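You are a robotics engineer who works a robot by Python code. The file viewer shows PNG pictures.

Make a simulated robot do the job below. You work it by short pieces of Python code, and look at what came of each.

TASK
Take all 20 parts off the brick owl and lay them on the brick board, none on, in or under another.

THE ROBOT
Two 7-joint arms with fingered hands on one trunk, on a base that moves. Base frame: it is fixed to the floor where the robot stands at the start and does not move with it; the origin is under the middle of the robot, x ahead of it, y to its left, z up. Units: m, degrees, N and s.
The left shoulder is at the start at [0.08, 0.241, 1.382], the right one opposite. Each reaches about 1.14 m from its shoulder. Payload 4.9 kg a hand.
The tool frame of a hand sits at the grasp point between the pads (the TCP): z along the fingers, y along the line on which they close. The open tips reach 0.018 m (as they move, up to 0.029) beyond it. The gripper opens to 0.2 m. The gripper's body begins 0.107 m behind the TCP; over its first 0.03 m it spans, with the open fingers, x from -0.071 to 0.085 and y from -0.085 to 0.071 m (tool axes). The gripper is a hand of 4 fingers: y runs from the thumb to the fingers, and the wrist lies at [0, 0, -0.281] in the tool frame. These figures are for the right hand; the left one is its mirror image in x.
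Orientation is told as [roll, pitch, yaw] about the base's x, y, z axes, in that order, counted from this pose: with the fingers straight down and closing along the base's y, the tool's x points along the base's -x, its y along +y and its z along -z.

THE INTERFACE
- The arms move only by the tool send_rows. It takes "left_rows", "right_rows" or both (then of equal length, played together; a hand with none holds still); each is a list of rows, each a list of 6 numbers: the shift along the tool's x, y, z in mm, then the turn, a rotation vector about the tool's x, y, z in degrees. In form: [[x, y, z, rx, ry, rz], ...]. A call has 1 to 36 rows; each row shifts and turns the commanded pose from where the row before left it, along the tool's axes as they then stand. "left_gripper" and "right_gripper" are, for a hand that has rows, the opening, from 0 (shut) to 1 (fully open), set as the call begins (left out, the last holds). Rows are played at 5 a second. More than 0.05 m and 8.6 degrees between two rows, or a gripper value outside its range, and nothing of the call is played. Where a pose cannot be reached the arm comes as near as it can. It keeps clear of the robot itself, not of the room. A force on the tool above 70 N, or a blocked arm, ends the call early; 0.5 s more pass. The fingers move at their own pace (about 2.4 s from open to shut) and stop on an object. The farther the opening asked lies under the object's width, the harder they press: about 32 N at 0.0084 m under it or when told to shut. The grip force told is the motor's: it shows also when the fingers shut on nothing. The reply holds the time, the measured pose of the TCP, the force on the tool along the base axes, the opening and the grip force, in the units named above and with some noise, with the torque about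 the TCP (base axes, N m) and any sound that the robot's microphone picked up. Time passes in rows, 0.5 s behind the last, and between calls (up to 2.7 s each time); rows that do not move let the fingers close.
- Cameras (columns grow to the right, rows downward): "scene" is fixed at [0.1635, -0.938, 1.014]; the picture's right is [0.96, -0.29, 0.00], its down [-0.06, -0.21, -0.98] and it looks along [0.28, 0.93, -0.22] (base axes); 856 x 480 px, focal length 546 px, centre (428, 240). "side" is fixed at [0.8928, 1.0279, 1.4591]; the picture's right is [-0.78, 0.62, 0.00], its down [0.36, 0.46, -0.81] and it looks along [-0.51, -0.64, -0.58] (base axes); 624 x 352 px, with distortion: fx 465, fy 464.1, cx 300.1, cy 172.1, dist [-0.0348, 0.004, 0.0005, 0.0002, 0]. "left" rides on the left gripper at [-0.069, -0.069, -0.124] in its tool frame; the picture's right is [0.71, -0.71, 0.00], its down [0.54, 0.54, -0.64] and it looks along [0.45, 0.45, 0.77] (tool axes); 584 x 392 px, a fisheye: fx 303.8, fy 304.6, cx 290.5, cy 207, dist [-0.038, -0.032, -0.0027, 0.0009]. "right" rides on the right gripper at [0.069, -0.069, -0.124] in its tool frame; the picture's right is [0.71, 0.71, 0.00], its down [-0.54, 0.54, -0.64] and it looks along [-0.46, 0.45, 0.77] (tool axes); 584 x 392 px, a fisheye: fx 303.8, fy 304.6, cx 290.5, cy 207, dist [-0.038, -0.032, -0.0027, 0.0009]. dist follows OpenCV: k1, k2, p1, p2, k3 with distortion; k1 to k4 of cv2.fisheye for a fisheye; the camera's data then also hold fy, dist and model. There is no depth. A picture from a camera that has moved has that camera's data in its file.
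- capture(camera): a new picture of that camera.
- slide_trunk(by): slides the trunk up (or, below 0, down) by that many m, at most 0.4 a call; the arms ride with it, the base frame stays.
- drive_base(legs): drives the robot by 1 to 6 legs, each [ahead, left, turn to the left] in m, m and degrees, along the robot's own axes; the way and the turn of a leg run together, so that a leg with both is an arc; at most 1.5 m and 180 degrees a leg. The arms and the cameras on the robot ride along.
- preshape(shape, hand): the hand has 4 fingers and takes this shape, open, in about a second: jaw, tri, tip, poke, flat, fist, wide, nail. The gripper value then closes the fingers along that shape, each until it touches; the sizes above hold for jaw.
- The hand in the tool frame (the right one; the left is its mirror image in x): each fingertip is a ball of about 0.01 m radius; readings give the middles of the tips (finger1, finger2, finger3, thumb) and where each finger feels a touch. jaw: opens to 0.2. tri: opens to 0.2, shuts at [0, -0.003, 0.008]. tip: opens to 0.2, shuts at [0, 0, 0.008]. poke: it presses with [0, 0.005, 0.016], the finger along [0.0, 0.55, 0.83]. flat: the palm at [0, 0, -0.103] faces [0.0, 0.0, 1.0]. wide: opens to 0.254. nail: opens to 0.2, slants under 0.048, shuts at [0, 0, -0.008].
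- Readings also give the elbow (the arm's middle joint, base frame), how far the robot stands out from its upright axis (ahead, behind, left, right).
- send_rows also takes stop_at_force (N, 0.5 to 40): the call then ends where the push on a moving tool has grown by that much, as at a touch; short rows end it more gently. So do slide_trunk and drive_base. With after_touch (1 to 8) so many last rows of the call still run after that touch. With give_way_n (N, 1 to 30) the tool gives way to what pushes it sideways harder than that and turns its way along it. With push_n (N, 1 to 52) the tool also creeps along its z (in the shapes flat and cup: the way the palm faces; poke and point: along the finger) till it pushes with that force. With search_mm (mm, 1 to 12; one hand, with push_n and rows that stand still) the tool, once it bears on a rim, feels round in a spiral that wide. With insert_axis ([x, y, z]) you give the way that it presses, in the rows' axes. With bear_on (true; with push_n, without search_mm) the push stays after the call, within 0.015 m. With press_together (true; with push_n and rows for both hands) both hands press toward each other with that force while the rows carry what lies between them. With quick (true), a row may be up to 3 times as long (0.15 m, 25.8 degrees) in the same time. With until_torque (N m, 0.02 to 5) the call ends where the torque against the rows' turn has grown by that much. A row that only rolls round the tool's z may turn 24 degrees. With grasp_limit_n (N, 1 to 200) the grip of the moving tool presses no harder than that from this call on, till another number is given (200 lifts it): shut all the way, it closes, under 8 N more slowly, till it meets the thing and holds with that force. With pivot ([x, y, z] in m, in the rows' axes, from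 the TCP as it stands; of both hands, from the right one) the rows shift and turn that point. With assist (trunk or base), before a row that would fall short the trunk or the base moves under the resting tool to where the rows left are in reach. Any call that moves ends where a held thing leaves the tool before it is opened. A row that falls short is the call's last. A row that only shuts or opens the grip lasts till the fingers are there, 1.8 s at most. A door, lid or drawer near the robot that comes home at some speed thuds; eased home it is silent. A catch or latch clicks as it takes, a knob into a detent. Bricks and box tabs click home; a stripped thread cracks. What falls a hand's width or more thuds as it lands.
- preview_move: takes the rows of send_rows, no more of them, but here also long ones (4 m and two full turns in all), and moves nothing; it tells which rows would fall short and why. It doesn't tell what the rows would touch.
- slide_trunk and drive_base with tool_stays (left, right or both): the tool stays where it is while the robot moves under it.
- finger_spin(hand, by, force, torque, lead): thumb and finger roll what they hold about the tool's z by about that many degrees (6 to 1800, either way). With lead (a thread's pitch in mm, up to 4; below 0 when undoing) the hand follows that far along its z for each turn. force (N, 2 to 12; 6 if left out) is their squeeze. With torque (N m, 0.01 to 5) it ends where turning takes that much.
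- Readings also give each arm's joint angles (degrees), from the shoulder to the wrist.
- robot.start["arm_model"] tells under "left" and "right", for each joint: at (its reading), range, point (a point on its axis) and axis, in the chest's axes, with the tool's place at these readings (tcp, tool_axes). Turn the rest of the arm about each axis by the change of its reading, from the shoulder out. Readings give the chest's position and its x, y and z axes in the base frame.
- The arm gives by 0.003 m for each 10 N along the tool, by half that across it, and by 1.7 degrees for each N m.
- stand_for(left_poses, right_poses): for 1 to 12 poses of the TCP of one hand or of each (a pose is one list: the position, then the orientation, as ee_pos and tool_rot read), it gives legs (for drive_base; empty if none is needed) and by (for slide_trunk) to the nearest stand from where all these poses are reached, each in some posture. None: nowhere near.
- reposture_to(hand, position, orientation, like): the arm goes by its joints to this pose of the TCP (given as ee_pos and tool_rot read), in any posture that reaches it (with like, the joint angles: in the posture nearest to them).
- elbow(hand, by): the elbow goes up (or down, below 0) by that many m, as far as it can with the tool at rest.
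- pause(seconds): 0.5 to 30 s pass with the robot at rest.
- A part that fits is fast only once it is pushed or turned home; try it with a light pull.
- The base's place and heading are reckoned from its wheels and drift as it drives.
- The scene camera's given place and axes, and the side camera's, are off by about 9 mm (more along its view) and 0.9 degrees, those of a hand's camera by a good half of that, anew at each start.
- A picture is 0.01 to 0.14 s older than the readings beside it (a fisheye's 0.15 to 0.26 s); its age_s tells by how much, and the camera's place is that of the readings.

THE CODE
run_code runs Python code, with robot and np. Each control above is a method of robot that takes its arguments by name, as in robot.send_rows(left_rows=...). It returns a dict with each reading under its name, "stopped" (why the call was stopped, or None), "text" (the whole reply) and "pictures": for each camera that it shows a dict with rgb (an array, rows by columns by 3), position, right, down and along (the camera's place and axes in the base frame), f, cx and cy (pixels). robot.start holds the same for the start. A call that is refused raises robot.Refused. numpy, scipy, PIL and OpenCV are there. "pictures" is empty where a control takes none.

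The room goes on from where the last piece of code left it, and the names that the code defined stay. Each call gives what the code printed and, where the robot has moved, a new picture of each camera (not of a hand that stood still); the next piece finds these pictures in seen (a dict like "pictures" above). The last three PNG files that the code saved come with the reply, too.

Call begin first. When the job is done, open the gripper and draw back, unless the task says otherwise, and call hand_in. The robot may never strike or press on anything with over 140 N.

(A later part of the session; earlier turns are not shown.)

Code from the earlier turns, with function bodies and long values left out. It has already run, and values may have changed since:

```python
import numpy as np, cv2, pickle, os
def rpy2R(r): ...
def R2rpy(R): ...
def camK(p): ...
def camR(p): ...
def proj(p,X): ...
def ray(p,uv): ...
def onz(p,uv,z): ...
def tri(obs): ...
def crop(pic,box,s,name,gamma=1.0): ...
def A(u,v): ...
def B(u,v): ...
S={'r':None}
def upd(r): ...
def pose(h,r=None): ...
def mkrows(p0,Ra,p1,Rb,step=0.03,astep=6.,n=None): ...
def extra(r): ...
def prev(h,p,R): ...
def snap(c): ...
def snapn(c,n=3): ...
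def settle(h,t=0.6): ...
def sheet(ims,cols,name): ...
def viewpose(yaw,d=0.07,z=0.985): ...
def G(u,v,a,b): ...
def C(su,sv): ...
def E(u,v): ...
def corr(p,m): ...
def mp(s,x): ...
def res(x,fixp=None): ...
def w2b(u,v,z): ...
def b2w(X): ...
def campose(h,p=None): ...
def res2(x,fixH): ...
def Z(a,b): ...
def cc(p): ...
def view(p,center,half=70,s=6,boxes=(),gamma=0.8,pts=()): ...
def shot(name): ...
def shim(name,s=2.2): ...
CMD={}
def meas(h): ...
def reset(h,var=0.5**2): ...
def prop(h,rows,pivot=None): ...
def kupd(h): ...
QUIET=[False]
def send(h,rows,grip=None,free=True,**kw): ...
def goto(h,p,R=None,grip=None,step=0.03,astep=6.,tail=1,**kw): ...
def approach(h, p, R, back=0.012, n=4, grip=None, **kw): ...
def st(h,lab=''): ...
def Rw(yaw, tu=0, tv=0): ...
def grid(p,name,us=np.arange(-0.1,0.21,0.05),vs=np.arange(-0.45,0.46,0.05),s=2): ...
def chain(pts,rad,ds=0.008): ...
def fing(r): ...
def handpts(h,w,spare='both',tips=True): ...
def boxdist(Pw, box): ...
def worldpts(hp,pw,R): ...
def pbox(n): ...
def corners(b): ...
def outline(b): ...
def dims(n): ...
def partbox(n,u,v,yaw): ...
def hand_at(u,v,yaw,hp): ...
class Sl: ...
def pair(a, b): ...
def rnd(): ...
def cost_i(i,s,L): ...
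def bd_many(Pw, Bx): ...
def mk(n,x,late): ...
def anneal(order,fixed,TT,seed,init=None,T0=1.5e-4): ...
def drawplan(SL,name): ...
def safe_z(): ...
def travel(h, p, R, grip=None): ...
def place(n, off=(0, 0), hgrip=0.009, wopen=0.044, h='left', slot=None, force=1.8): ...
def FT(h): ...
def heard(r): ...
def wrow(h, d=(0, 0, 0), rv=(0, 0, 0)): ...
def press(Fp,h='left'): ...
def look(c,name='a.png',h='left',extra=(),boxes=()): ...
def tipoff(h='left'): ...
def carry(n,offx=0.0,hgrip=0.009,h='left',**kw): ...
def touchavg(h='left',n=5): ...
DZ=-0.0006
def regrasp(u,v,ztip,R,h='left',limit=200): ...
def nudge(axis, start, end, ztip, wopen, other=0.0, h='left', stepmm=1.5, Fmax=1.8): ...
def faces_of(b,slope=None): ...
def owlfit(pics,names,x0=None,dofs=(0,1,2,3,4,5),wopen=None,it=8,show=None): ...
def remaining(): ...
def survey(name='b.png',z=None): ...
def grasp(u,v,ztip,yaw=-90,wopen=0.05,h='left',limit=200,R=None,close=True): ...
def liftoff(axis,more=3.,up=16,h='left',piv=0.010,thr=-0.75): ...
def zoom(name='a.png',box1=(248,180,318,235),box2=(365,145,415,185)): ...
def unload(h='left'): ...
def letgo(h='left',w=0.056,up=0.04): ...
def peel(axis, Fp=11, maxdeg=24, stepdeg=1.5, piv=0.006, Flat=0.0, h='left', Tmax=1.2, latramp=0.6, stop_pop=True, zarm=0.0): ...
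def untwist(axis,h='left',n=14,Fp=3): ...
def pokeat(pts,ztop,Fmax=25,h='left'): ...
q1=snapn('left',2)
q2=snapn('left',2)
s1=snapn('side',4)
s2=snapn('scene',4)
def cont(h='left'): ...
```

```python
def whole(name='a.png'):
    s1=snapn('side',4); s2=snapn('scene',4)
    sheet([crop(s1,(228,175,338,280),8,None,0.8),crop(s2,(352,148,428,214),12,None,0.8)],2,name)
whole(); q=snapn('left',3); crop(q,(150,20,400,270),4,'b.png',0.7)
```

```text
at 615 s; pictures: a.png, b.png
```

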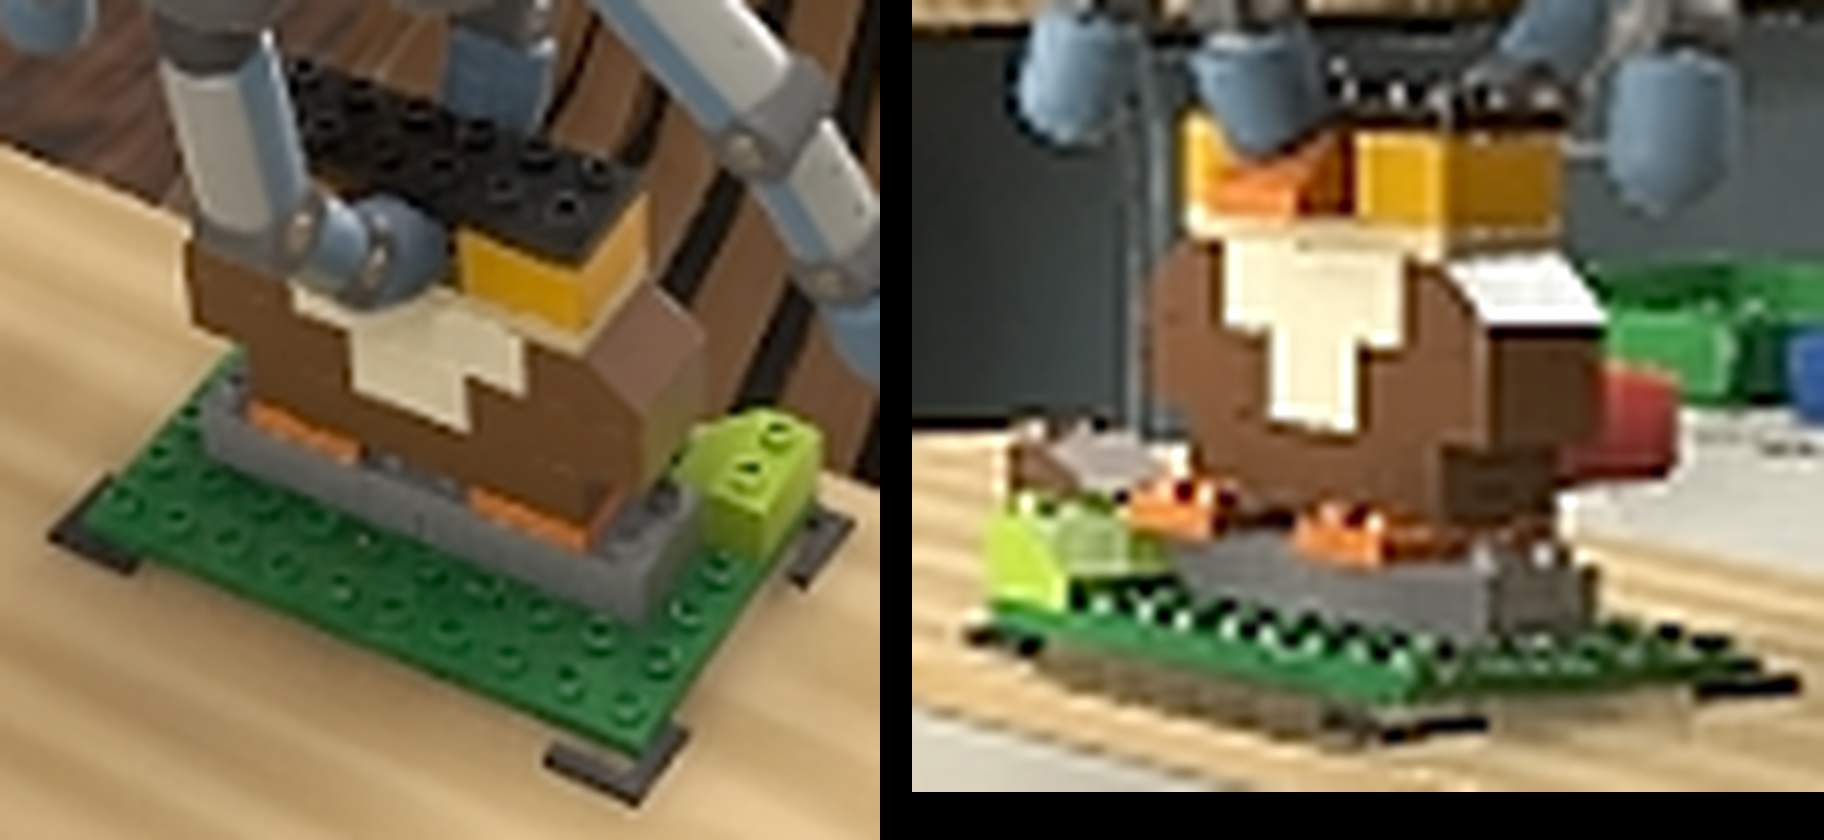

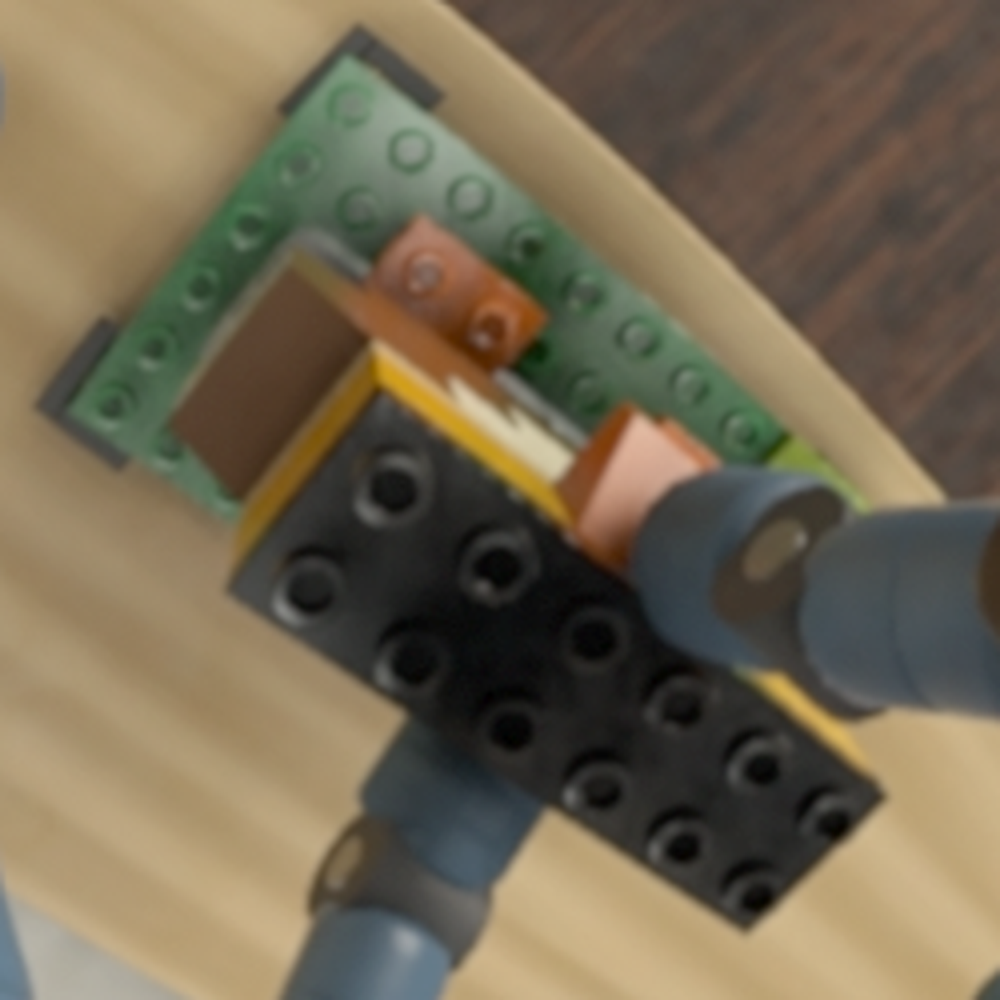

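```python
q['w']=0.026
xo=owlfit([q],remaining(),x0=[0,0,3.5,0,0,2],it=10,show='b.png'); print(np.round(xo,2))
xo=owlfit([q],remaining(),x0=[0,0,3.5,0,0,2],dofs=(0,1,2,5),it=8); print(np.round(xo,2))
```

```text
[-2.56 -5.21  3.59 -3.15  2.16  2.17]
[ 1.29 -0.22  3.06  0.    0.    2.91]
at 615 s; pictures: none, as the robot has not moved
```

```python
def fit4(x0=(0,0,2,0,0,0),h='left',dofs=(0,1,2,5),show=None):
    settle(h,0.5); q=snapn(h,2); q['w']=S['r'][h+'_grip_width']; x=owlfit([q],remaining(),x0=x0,dofs=dofs,it=8,show=show); print('owl',np.round(x,2)); return x
reset('left')
r=send('left',[wrow('left',(-0.3,0,0),(0,0,-0.8))]*4+[[0]*6]*2,free=False); st('left'); xo=fit4((0.5,0,3,0,0,1.5))
whole()
```

```text
t=615.9 cmd=[ -3.3   0.5 916.3] W=[ -1.   -0.3 916.4] rpy=[-15.    0.  -93.2] F=[-0.3  0.   0.3] T=[ 0.04 -0.01  0.  ] w=24.5 g=31.9 touch=[None, [3.6, 20.6, 11.2], None, [0.9, -12.9, 8.3]]
owl [ 1.74 -0.49  2.55  0.    0.   -0.13]
at 616 s; pictures: scene, left, side, a.png
```

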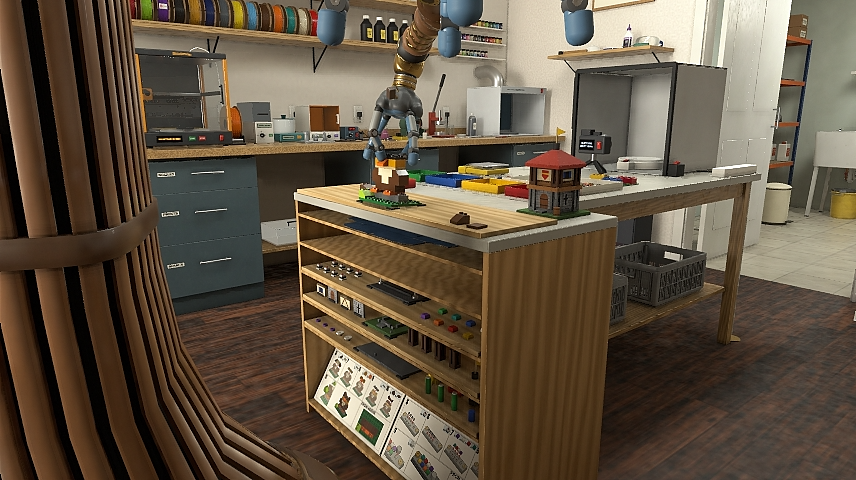

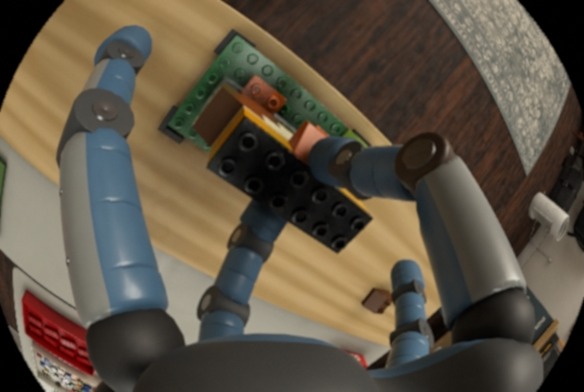

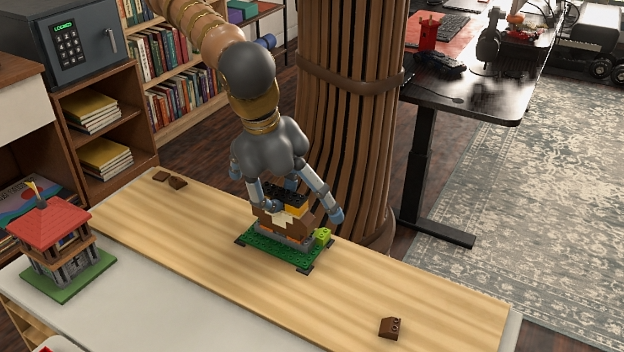

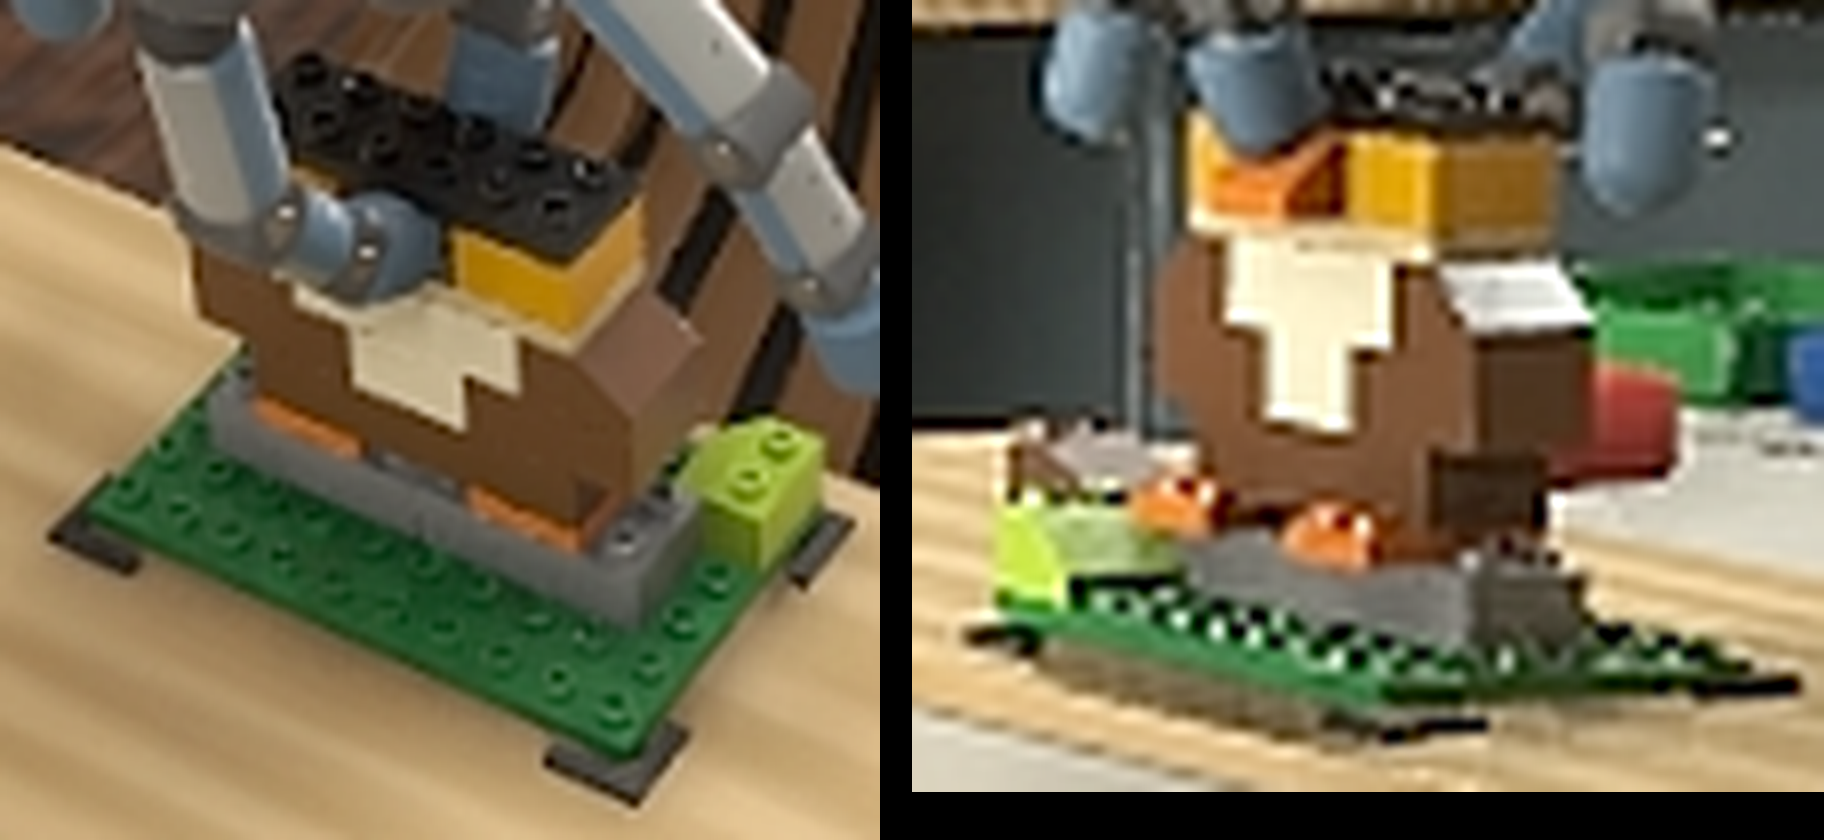

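```python
for i in range(8):
    r=send('left',[wrow('left',(-0.15,0,-1.0),(0,-0.5,0))]+[[0]*6]*2,free=False); st('left')
    if FT('left')[0][2]>4: break
whole()
```

```text
t=617.1 cmd=[ -3.4   0.5 915.3] W=[ -2.3  -0.6 916.5] rpy=[-14.5   0.2 -93.2] F=[ 0.   0.3 -0.3] T=[ 0.03 -0.    0.02] w=24.5 g=32.0 touch=[None, [2.2, 20.9, 13.4], None, [1.4, -12.6, 7.8]]
 t=617.8 cmd=[ -3.6   0.5 914.3] W=[ -2.8   0.7 915.3] rpy=[-14.2   0.2 -93.1] F=[-0.4  1.4  0. ] T=[0.06 0.07 0.04] w=24.5 g=31.4 touch=[None, [2.3, 19.8, 11.7], None, [1.5, -14.9, 9.2]]
 t=618.5 cmd=[ -3.7   0.5 913.3] W=[ -3.5   0.6 915.4] rpy=[-14.    0.5 -93. ] F=[0.3 2.3 2.2] T=[0.06 0.19 0.07] w=24.5 g=32.5 touch=[None, [1.2, 20.3, 11.4], None, [0.9, -14.5, 10.4]]
 t=619.2 cmd=[ -3.9   0.5 912.3] W=[ -2.8   1.4 915.1] rpy=[-13.4   0.1 -92.8] F=[0.6 1.4 4. ] T=[0.06 0.18 0.05] w=24.5 g=32.5 touch=[None, [2.3, 20.1, 12.3], None, [2.3, -14.3, 10.0]]
at 619 s; pictures: scene, side, a.png
```

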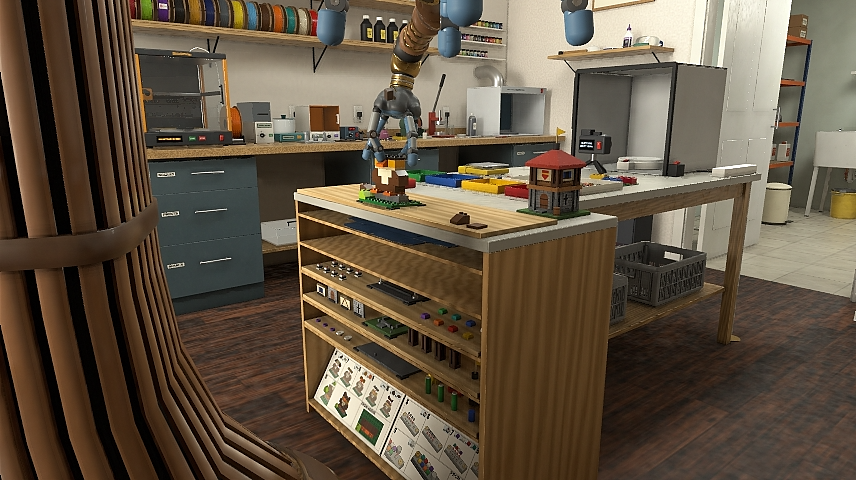

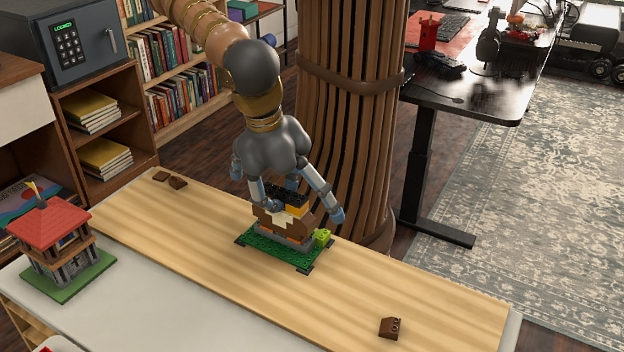

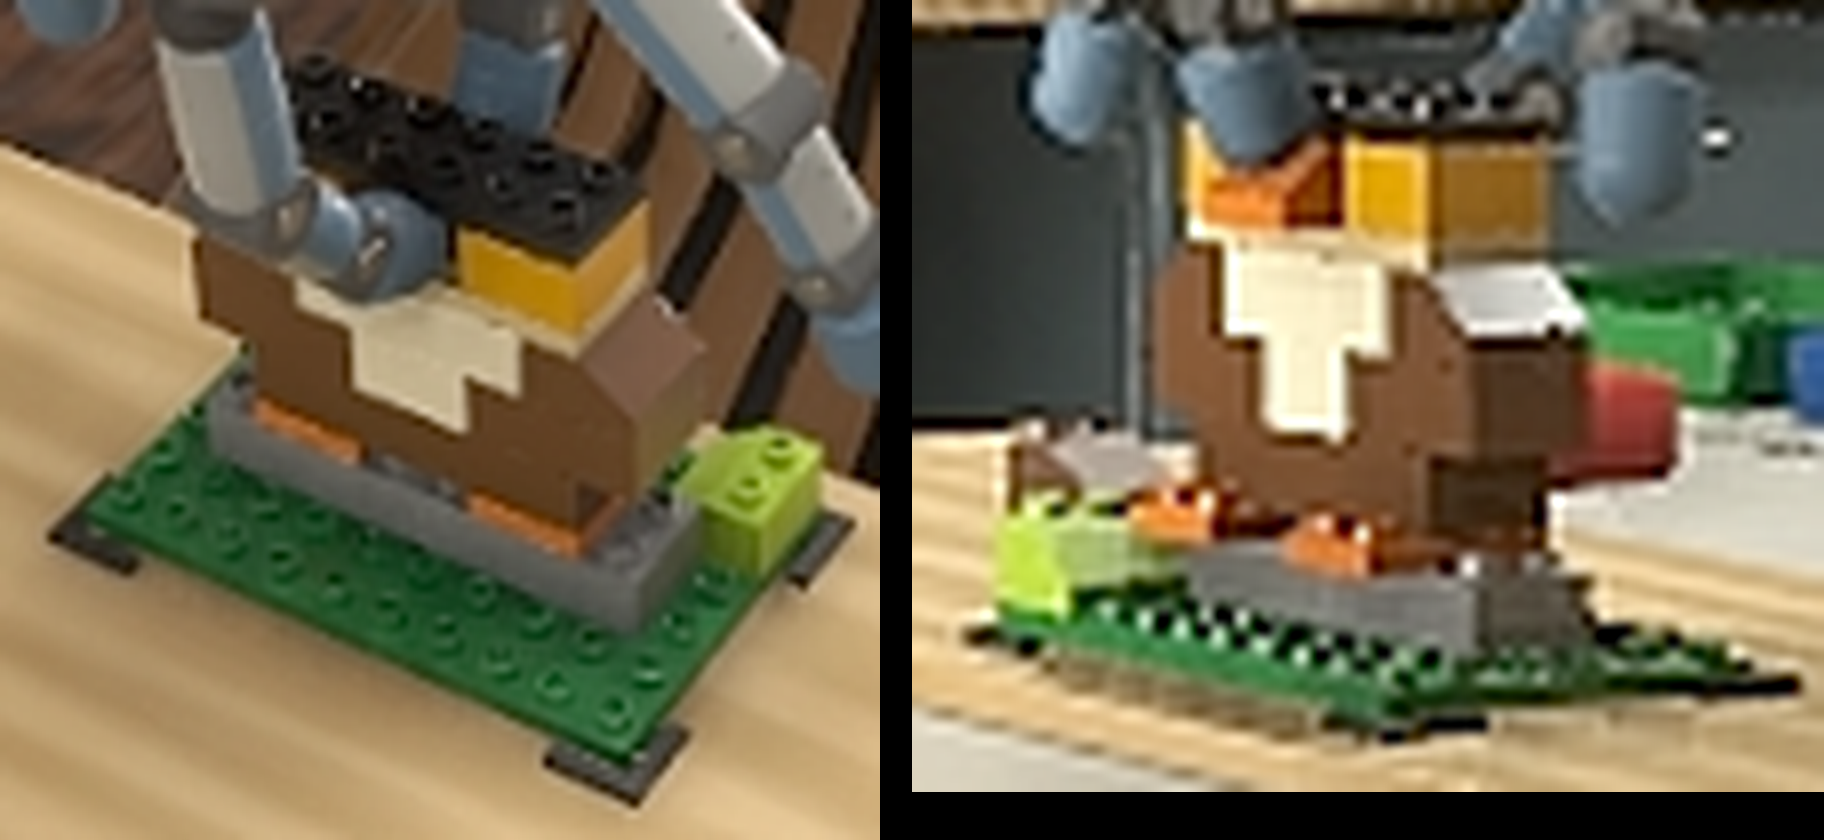

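```python
send('left',[wrow('left',(0,0,1.0))]*3+[[0]*6]*2,free=False); st('left')
send('left',[wrow('left',(0.8,0,0),(0,-0.25,0))]*3+[[0]*6]*2,free=False); st('left')
for i in range(8):
    r=send('left',[wrow('left',(0,0,-1.0))]+[[0]*6]*2,free=False); st('left')
    if FT('left')[0][2]>3: break
whole()
```

```text
t=620.7 cmd=[ -3.9   0.5 915.3] W=[ -2.6   1.  917.6] rpy=[-13.4   0.1 -92.9] F=[-0.6  1.5  0.4] T=[0.08 0.18 0.03] w=23.4 g=29.9 touch=[None, [0.5, 19.9, 12.0], None, [1.5, -13.6, 9.1]]
  EXTRA: ['heard: pop, pop']
 t=622.2 cmd=[ -1.5   0.5 915.3] W=[ -1.2   0.4 916.1] rpy=[-13.  -0. -93.] F=[-3.   0.7  0.2] T=[0.1  0.34 0.21] w=23.7 g=28.4 touch=[None, [0.0, 19.1, 11.5], None, [1.3, -14.7, 10.1]]
 t=623.3 cmd=[ -1.5   0.5 914.3] W=[ -0.9   0.6 915.7] rpy=[-12.9  -0.  -92.9] F=[-2.7  0.5  0.3] T=[0.06 0.24 0.16] w=23.7 g=29.1 touch=[None, [0.0, 19.1, 11.0], None, [0.9, -13.3, 10.7]]
 t=624.4 cmd=[ -1.5   0.5 913.3] W=[ -1.1   0.5 914.6] rpy=[-12.9   0.  -92.9] F=[-2.8  0.6 -0. ] T=[0.1  0.29 0.17] w=23.7 g=28.3 touch=[None, [0.0, 19.0, 10.8], None, [0.8, -15.6, 9.5]]
  EXTRA: ['heard: pop']
 t=625.5 cmd=[ -1.5   0.5 912.3] W=[ -0.9   0.5 914.3] rpy=[-13.    0.  -92.9] F=[-3.3  1.   0.2] T=[0.08 0.31 0.22] w=23.7 g=29.0 touch=[None, [0.4, 18.3, 11.1], None, [1.3, -15.4, 10.0]]
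 t=626.6 cmd=[ -1.5   0.5 911.3] W=[ -1.9  -0.2 914.2] rpy=[-13.    0.1 -92.8] F=[-4.7  1.6  3. ] T=[0.12 0.32 0.18] w=23.7 g=30.2 touch=[None, [-0.7, 18.1, 12.5], None, [1.3, -15.0, 9.9]]
at 627 s; pictures: scene, side, a.png
```

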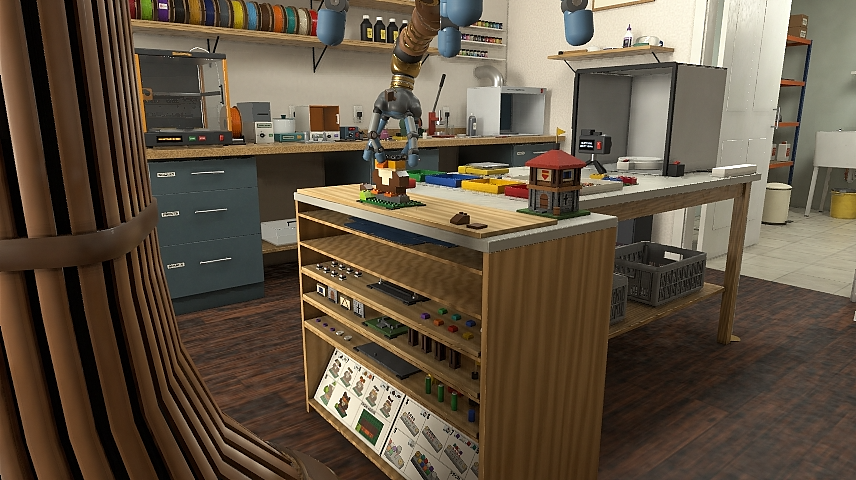

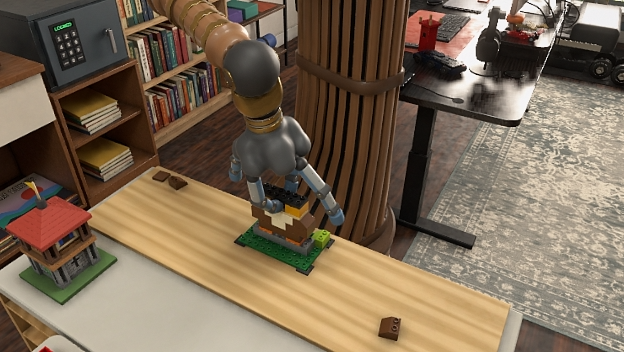

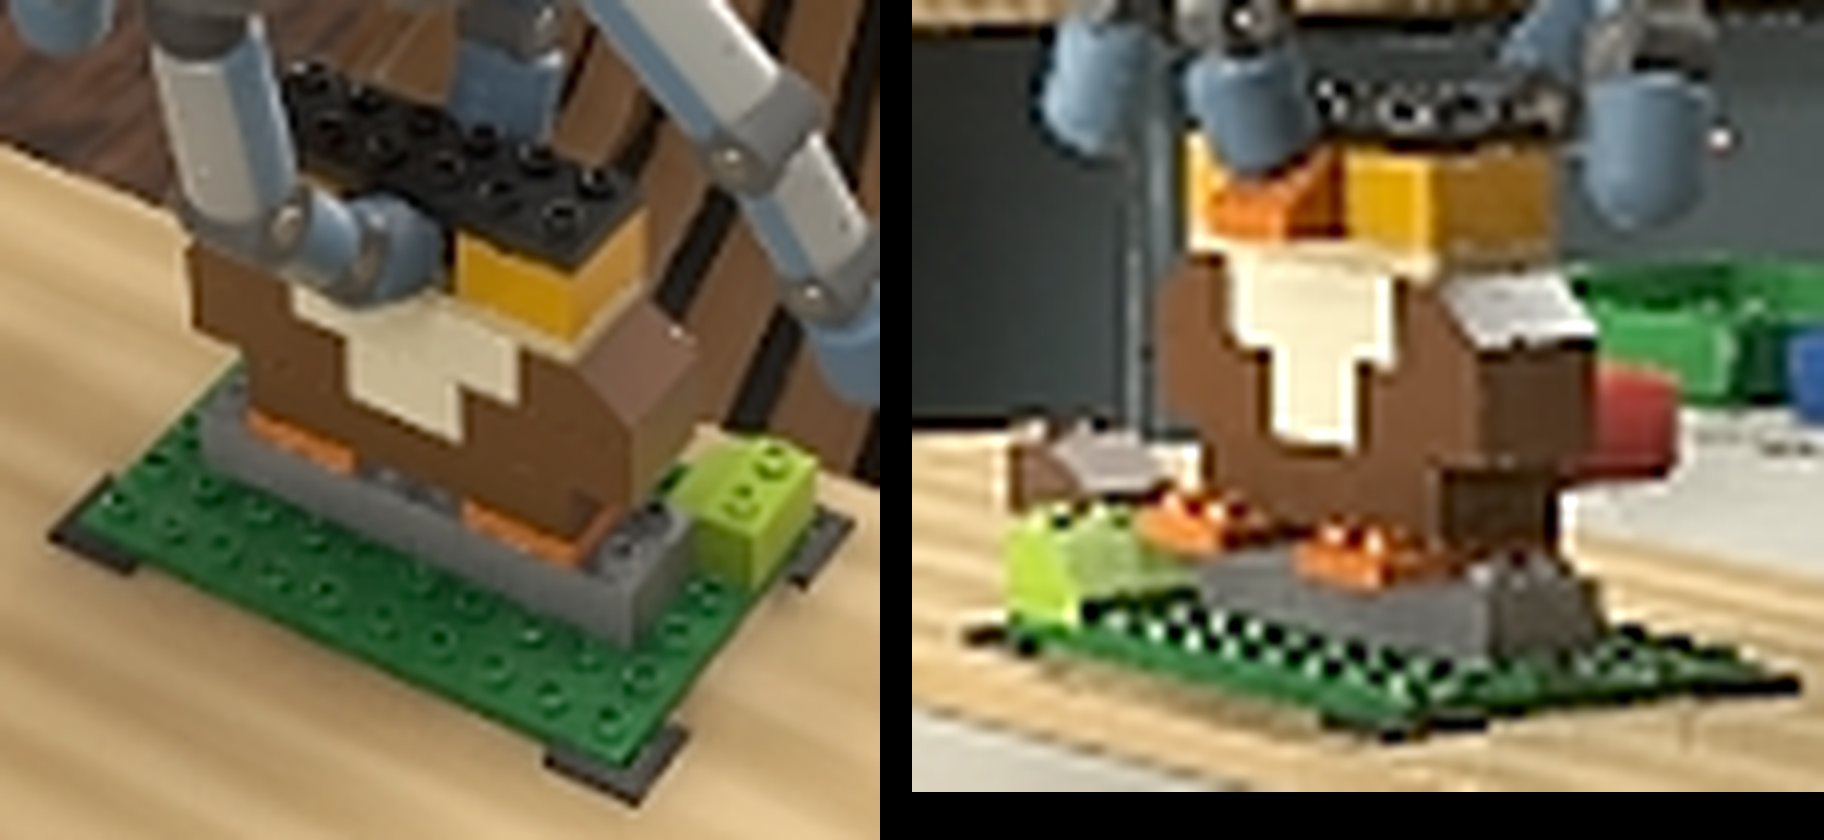

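```python
zoom(); q=snapn('left',3); crop(q,(190,70,390,270),5,'b.png',0.7); print(cont())
```

```text
[(1, [12.8, -1.6, 897.9], [15.8, -2.2, 902.5]), (3, [-18.7, 1.9, 907.9], [-23.2, 1.0, 911.6])]
at 627 s; pictures: a.png, b.png
```

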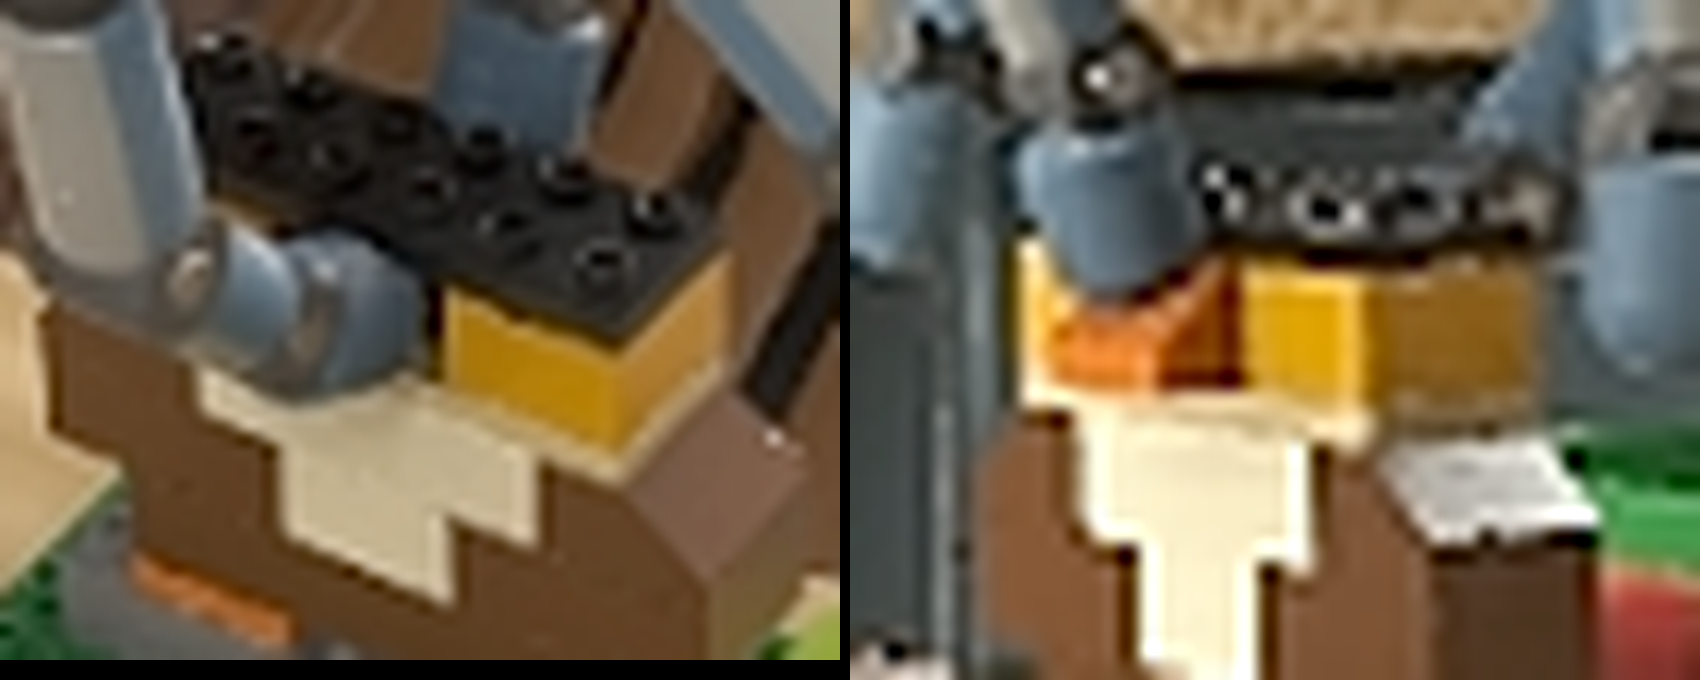

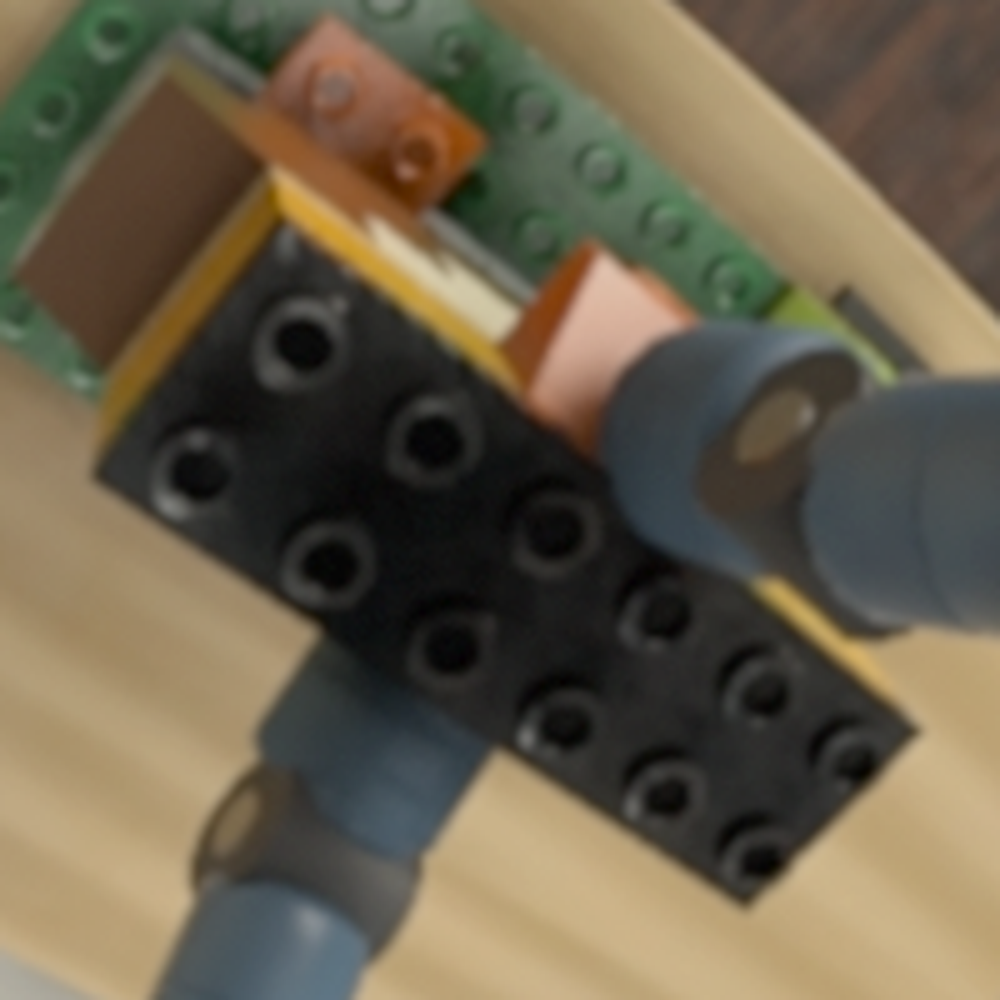

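```python
S['wmin']=0.015
press(6)
ok,a=peel((0,-1,0),Fp=7,Flat=6,maxdeg=4.5,piv=0.012,zarm=1e-6,stop_pop=False)
zoom(); q=snapn('left',3); crop(q,(190,70,390,270),5,'b.png',0.7); print(cont())
```

```text
EXTRA: ['heard: click']
  EXTRA: ['heard: click']
pressed t=629.9 cmd=[ -1.5   0.5 908.3] W=[ -1.5   1.2 913.2] rpy=[-13.1   0.1 -92.9] F=[-4.6  1.8  5.8] T=[0.13 0.39 0.18] w=24.1 g=31.0 touch=[None, [-0.2, 18.2, 12.0], None, [0.5, -15.4, 10.4]]
  a=1.5 F=[-5.8  0.3  8.6] T=0.61 Tz=0.18 w=24.1 g=30.9 W=[ -2.    0.8 913.3] f2=[20.   6.6][-2.   4.1] th=[-18.9   7.7][2.5 3.6] ['heard: pop'] 
  a=3.0 F=[-6.   0.3  7.1] T=0.19 Tz=0.08 w=24.9 g=31.6 W=[ -1.7   1.1 913.2] f2=[10.4  1.3][-4.3  2. ] th=[-16.7   6.5][3.7 0.9] ['heard: click, pop, pop, pop, pop, pop'] 
  a=4.5 F=[-4.7 -0.8  6.6] T=0.20 Tz=0.04 w=24.7 g=31.7 W=[ -2.4   1.1 913.9] f2=[11.   1.3][-5.4  0.9] th=[-16.7   6.5][3.3 0.3] [] 
[(1, [2.8, -0.9, 910.9], [8.3, -1.2, 911.0]), (3, [-16.6, 1.1, 909.1], [-19.8, 1.8, 909.9])]
at 633 s; pictures: scene, left, side, a.png, b.png
```

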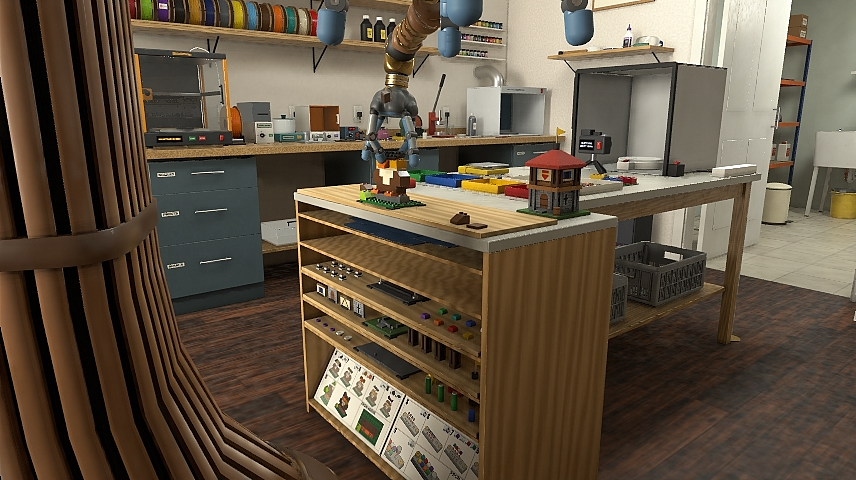

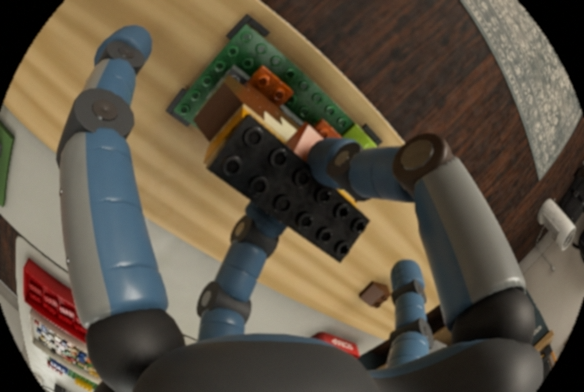

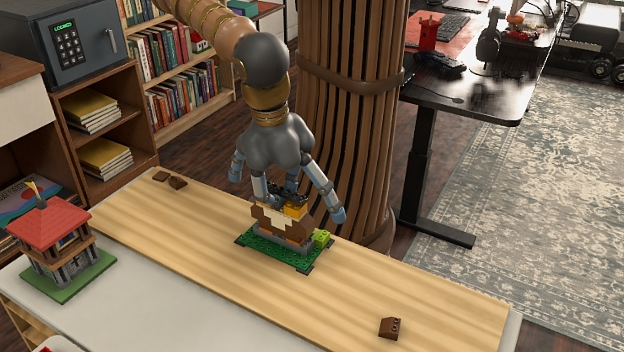

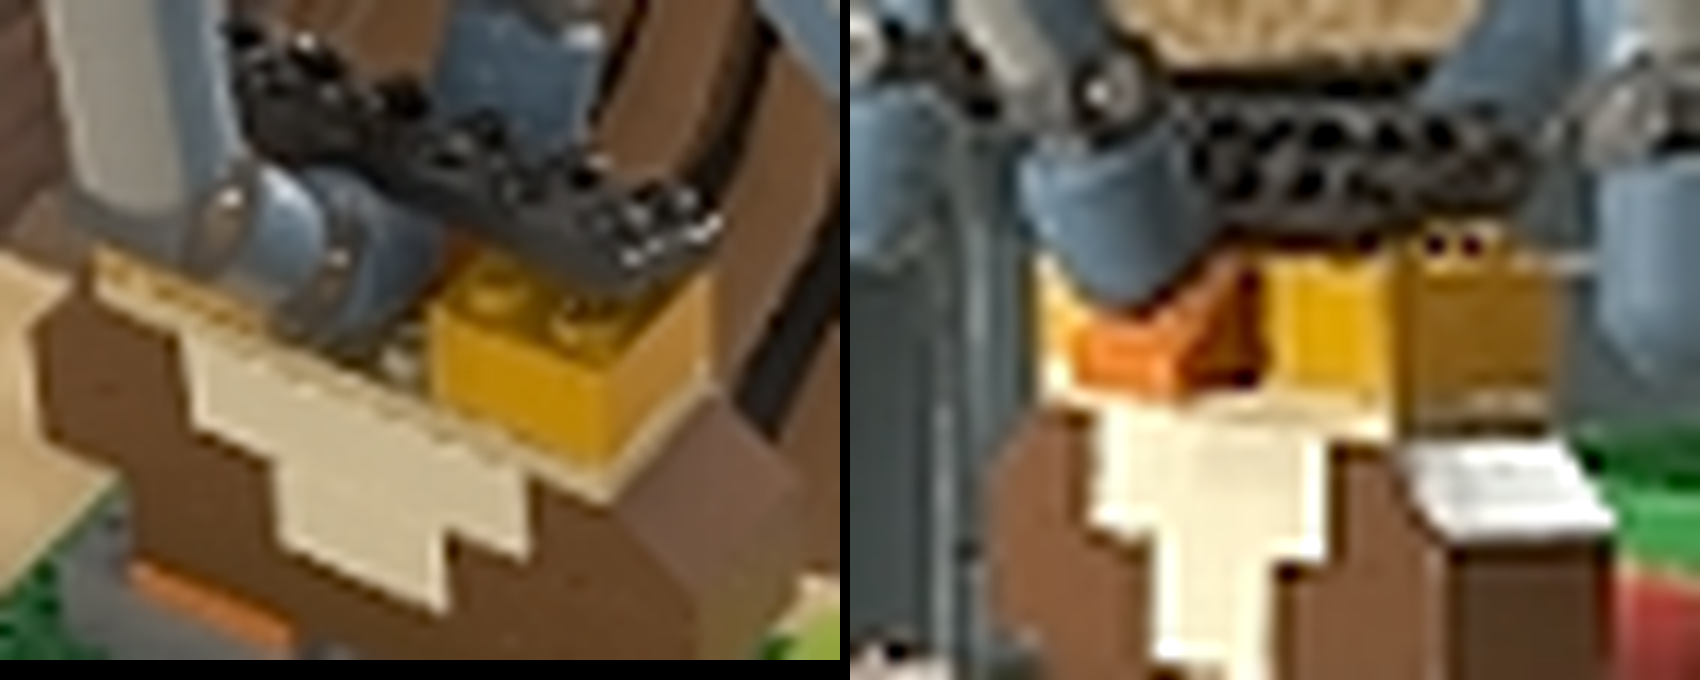

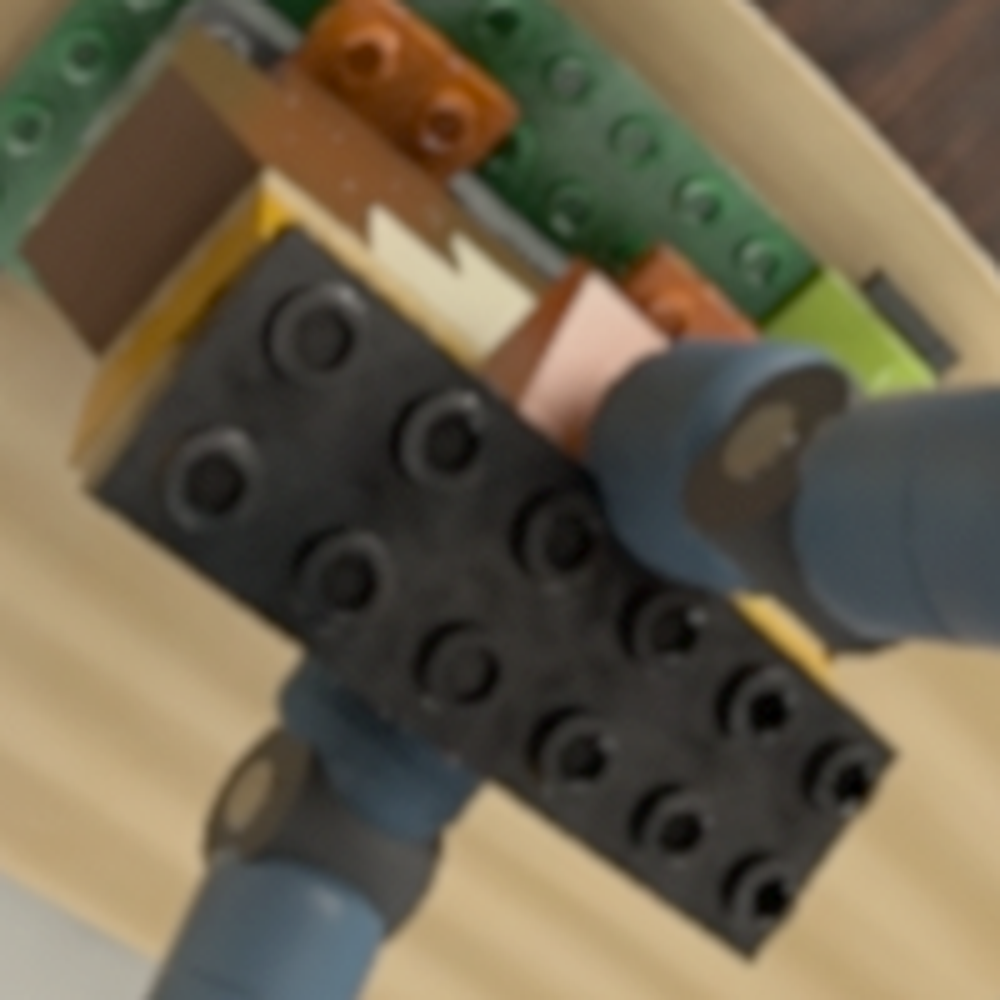

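```python
for i in range(6):
    F,T=FT('left')
    if abs(F[0])<1.2 and F[2]<3: break
    r=send('left',[wrow('left',(float(np.clip(F[0]*0.2,-1,1)),0,float(np.clip((F[2]-2)*0.3,-1,1.2))))]+[[0]*6]*2,free=False); st('left')
ims=[]
for w,du in ((0.021,0),(0.025,0),(0.029,0.8),(0.033,1.6),(0.037,1.8)):
    r=send('left',[wrow('left',(du/2,0,0))]*2+[[0]*6]*2,grip=w/0.2,free=False); st('left',str(w)); print(cont())
    ims.append(crop(snapn('scene',2),(365,140,415,185),10,None,0.8))
sheet(ims,3,'b.png'); zoom()
```

```text
t=633.7 cmd=[ -3.6   1.2 910.7] W=[ -2.7   1.5 913.7] rpy=[ -8.1   0.4 -91. ] F=[-4.2 -1.   5.8] T=[-0.02  0.1   0.01] w=24.3 g=30.7 touch=[None, [-2.1, 5.6, 2.2], None, [-0.2, -12.1, 5.1]]
 t=634.4 cmd=[ -4.4   1.2 911.8] W=[ -4.3   0.7 913.7] rpy=[ -7.9   0.3 -91. ] F=[-2.6  0.1  3. ] T=[0.03 0.03 0.04] w=24.1 g=30.6 touch=[None, [-2.4, 7.1, 2.7], None, [0.4, -11.8, 4.9]]
 t=635.1 cmd=[ -5.    1.2 912.1] W=[ -4.8   0.7 913.5] rpy=[ -7.9   0.4 -91. ] F=[-2.6 -0.7  2.1] T=[ 0.01  0.03 -0.02] w=24.1 g=29.9 touch=[None, [-2.4, 7.5, 2.3], None, [0.1, -11.9, 5.1]]
 t=635.8 cmd=[ -5.5   1.2 912.1] W=[ -4.8   0.3 914.1] rpy=[ -7.9   0.4 -91.1] F=[-2.  -1.8  1.7] T=[-0.03  0.01 -0.01] w=23.5 g=30.1 touch=[None, [-0.8, 7.2, 3.2], None, [0.3, -11.4, 6.6]]
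 t=637.0 cmd=[ -5.9   1.2 912. ] W=[ -6.5   0.1 915.6] rpy=[ -8.    0.3 -91.1] F=[-1.8 -2.5  2.7] T=[-0.02  0.16  0.  ] w=24.3 g=29.3 touch=[None, [-1.0, 7.5, 4.5], None, [-0.1, -11.4, 6.5]]
  EXTRA: ['heard: click, thud, thud', 'stopped in row 3 (left hand): the held thing left the tool; the commanded pose is now the measured one']
 t=638.7 cmd=[ -4.3   0.  917.8] W=[ -4.3   0.  917.8] rpy=[ -7.9   0.4 -91. ] F=[-1.5 -2.6  9.6] T=[0.02 0.   0.05] w=22.7 g=5.5 touch=[None, None, None, [2.4, -9.7, 11.5]]
0.021 t=640.0 cmd=[ -4.3   0.  917.8] W=[ -4.    1.1 917.4] rpy=[ -7.9   0.4 -91. ] F=[ 0.  -0.   0.9] T=[-0.02  0.02  0.02] w=20.3 g=0.1 touch=None
[(1, None, [14.4, 0.6, 907.1]), (3, None, [-24.1, 1.9, 912.1])]
0.025 t=641.2 cmd=[ -4.3   0.  917.8] W=[ -3.9   1.1 917.3] rpy=[ -7.9   0.4 -91. ] F=[-0.1  0.2 -0.2] T=[0.01 0.01 0.  ] w=23.8 g=0.0 touch=None
[(1, None, [17.0, 0.2, 906.3]), (3, None, [-26.9, 1.0, 912.1])]
0.029 t=642.4 cmd=[ -3.5   0.  917.8] W=[ -3.4   1.3 917.2] rpy=[ -7.9   0.4 -91. ] F=[-0.3  0.3  0.1] T=[ 0.01 -0.03  0.02] w=28.1 g=0.1 touch=None
[(1, None, [20.6, 0.7, 905.9]), (3, None, [-28.1, 1.7, 912.5])]
0.033 t=643.6 cmd=[ -1.9   0.  917.8] W=[ -2.2   1.4 917.4] rpy=[ -7.9   0.4 -91. ] F=[ 0.3  0.2 -0.3] T=[ 0.02 -0.01 -0.01] w=32.2 g=0.1 touch=None
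[(1, None, [22.8, 0.7, 906.3]), (3, None, [-29.1, 2.4, 913.1])]
0.037 t=644.8 cmd=[ -0.1   0.  917.8] W=[ -0.3   0.3 918. ] rpy=[ -7.9   0.4 -91. ] F=[ 0.2  0.2 -0.3] T=[ 0.02 -0.03  0.  ] w=35.7 g=0.1 touch=None
[(1, None, [26.4, -0.0, 906.1]), (3, None, [-29.0, 0.4, 913.9])]
at 645 s; pictures: scene, left, side, b.png, a.png
```

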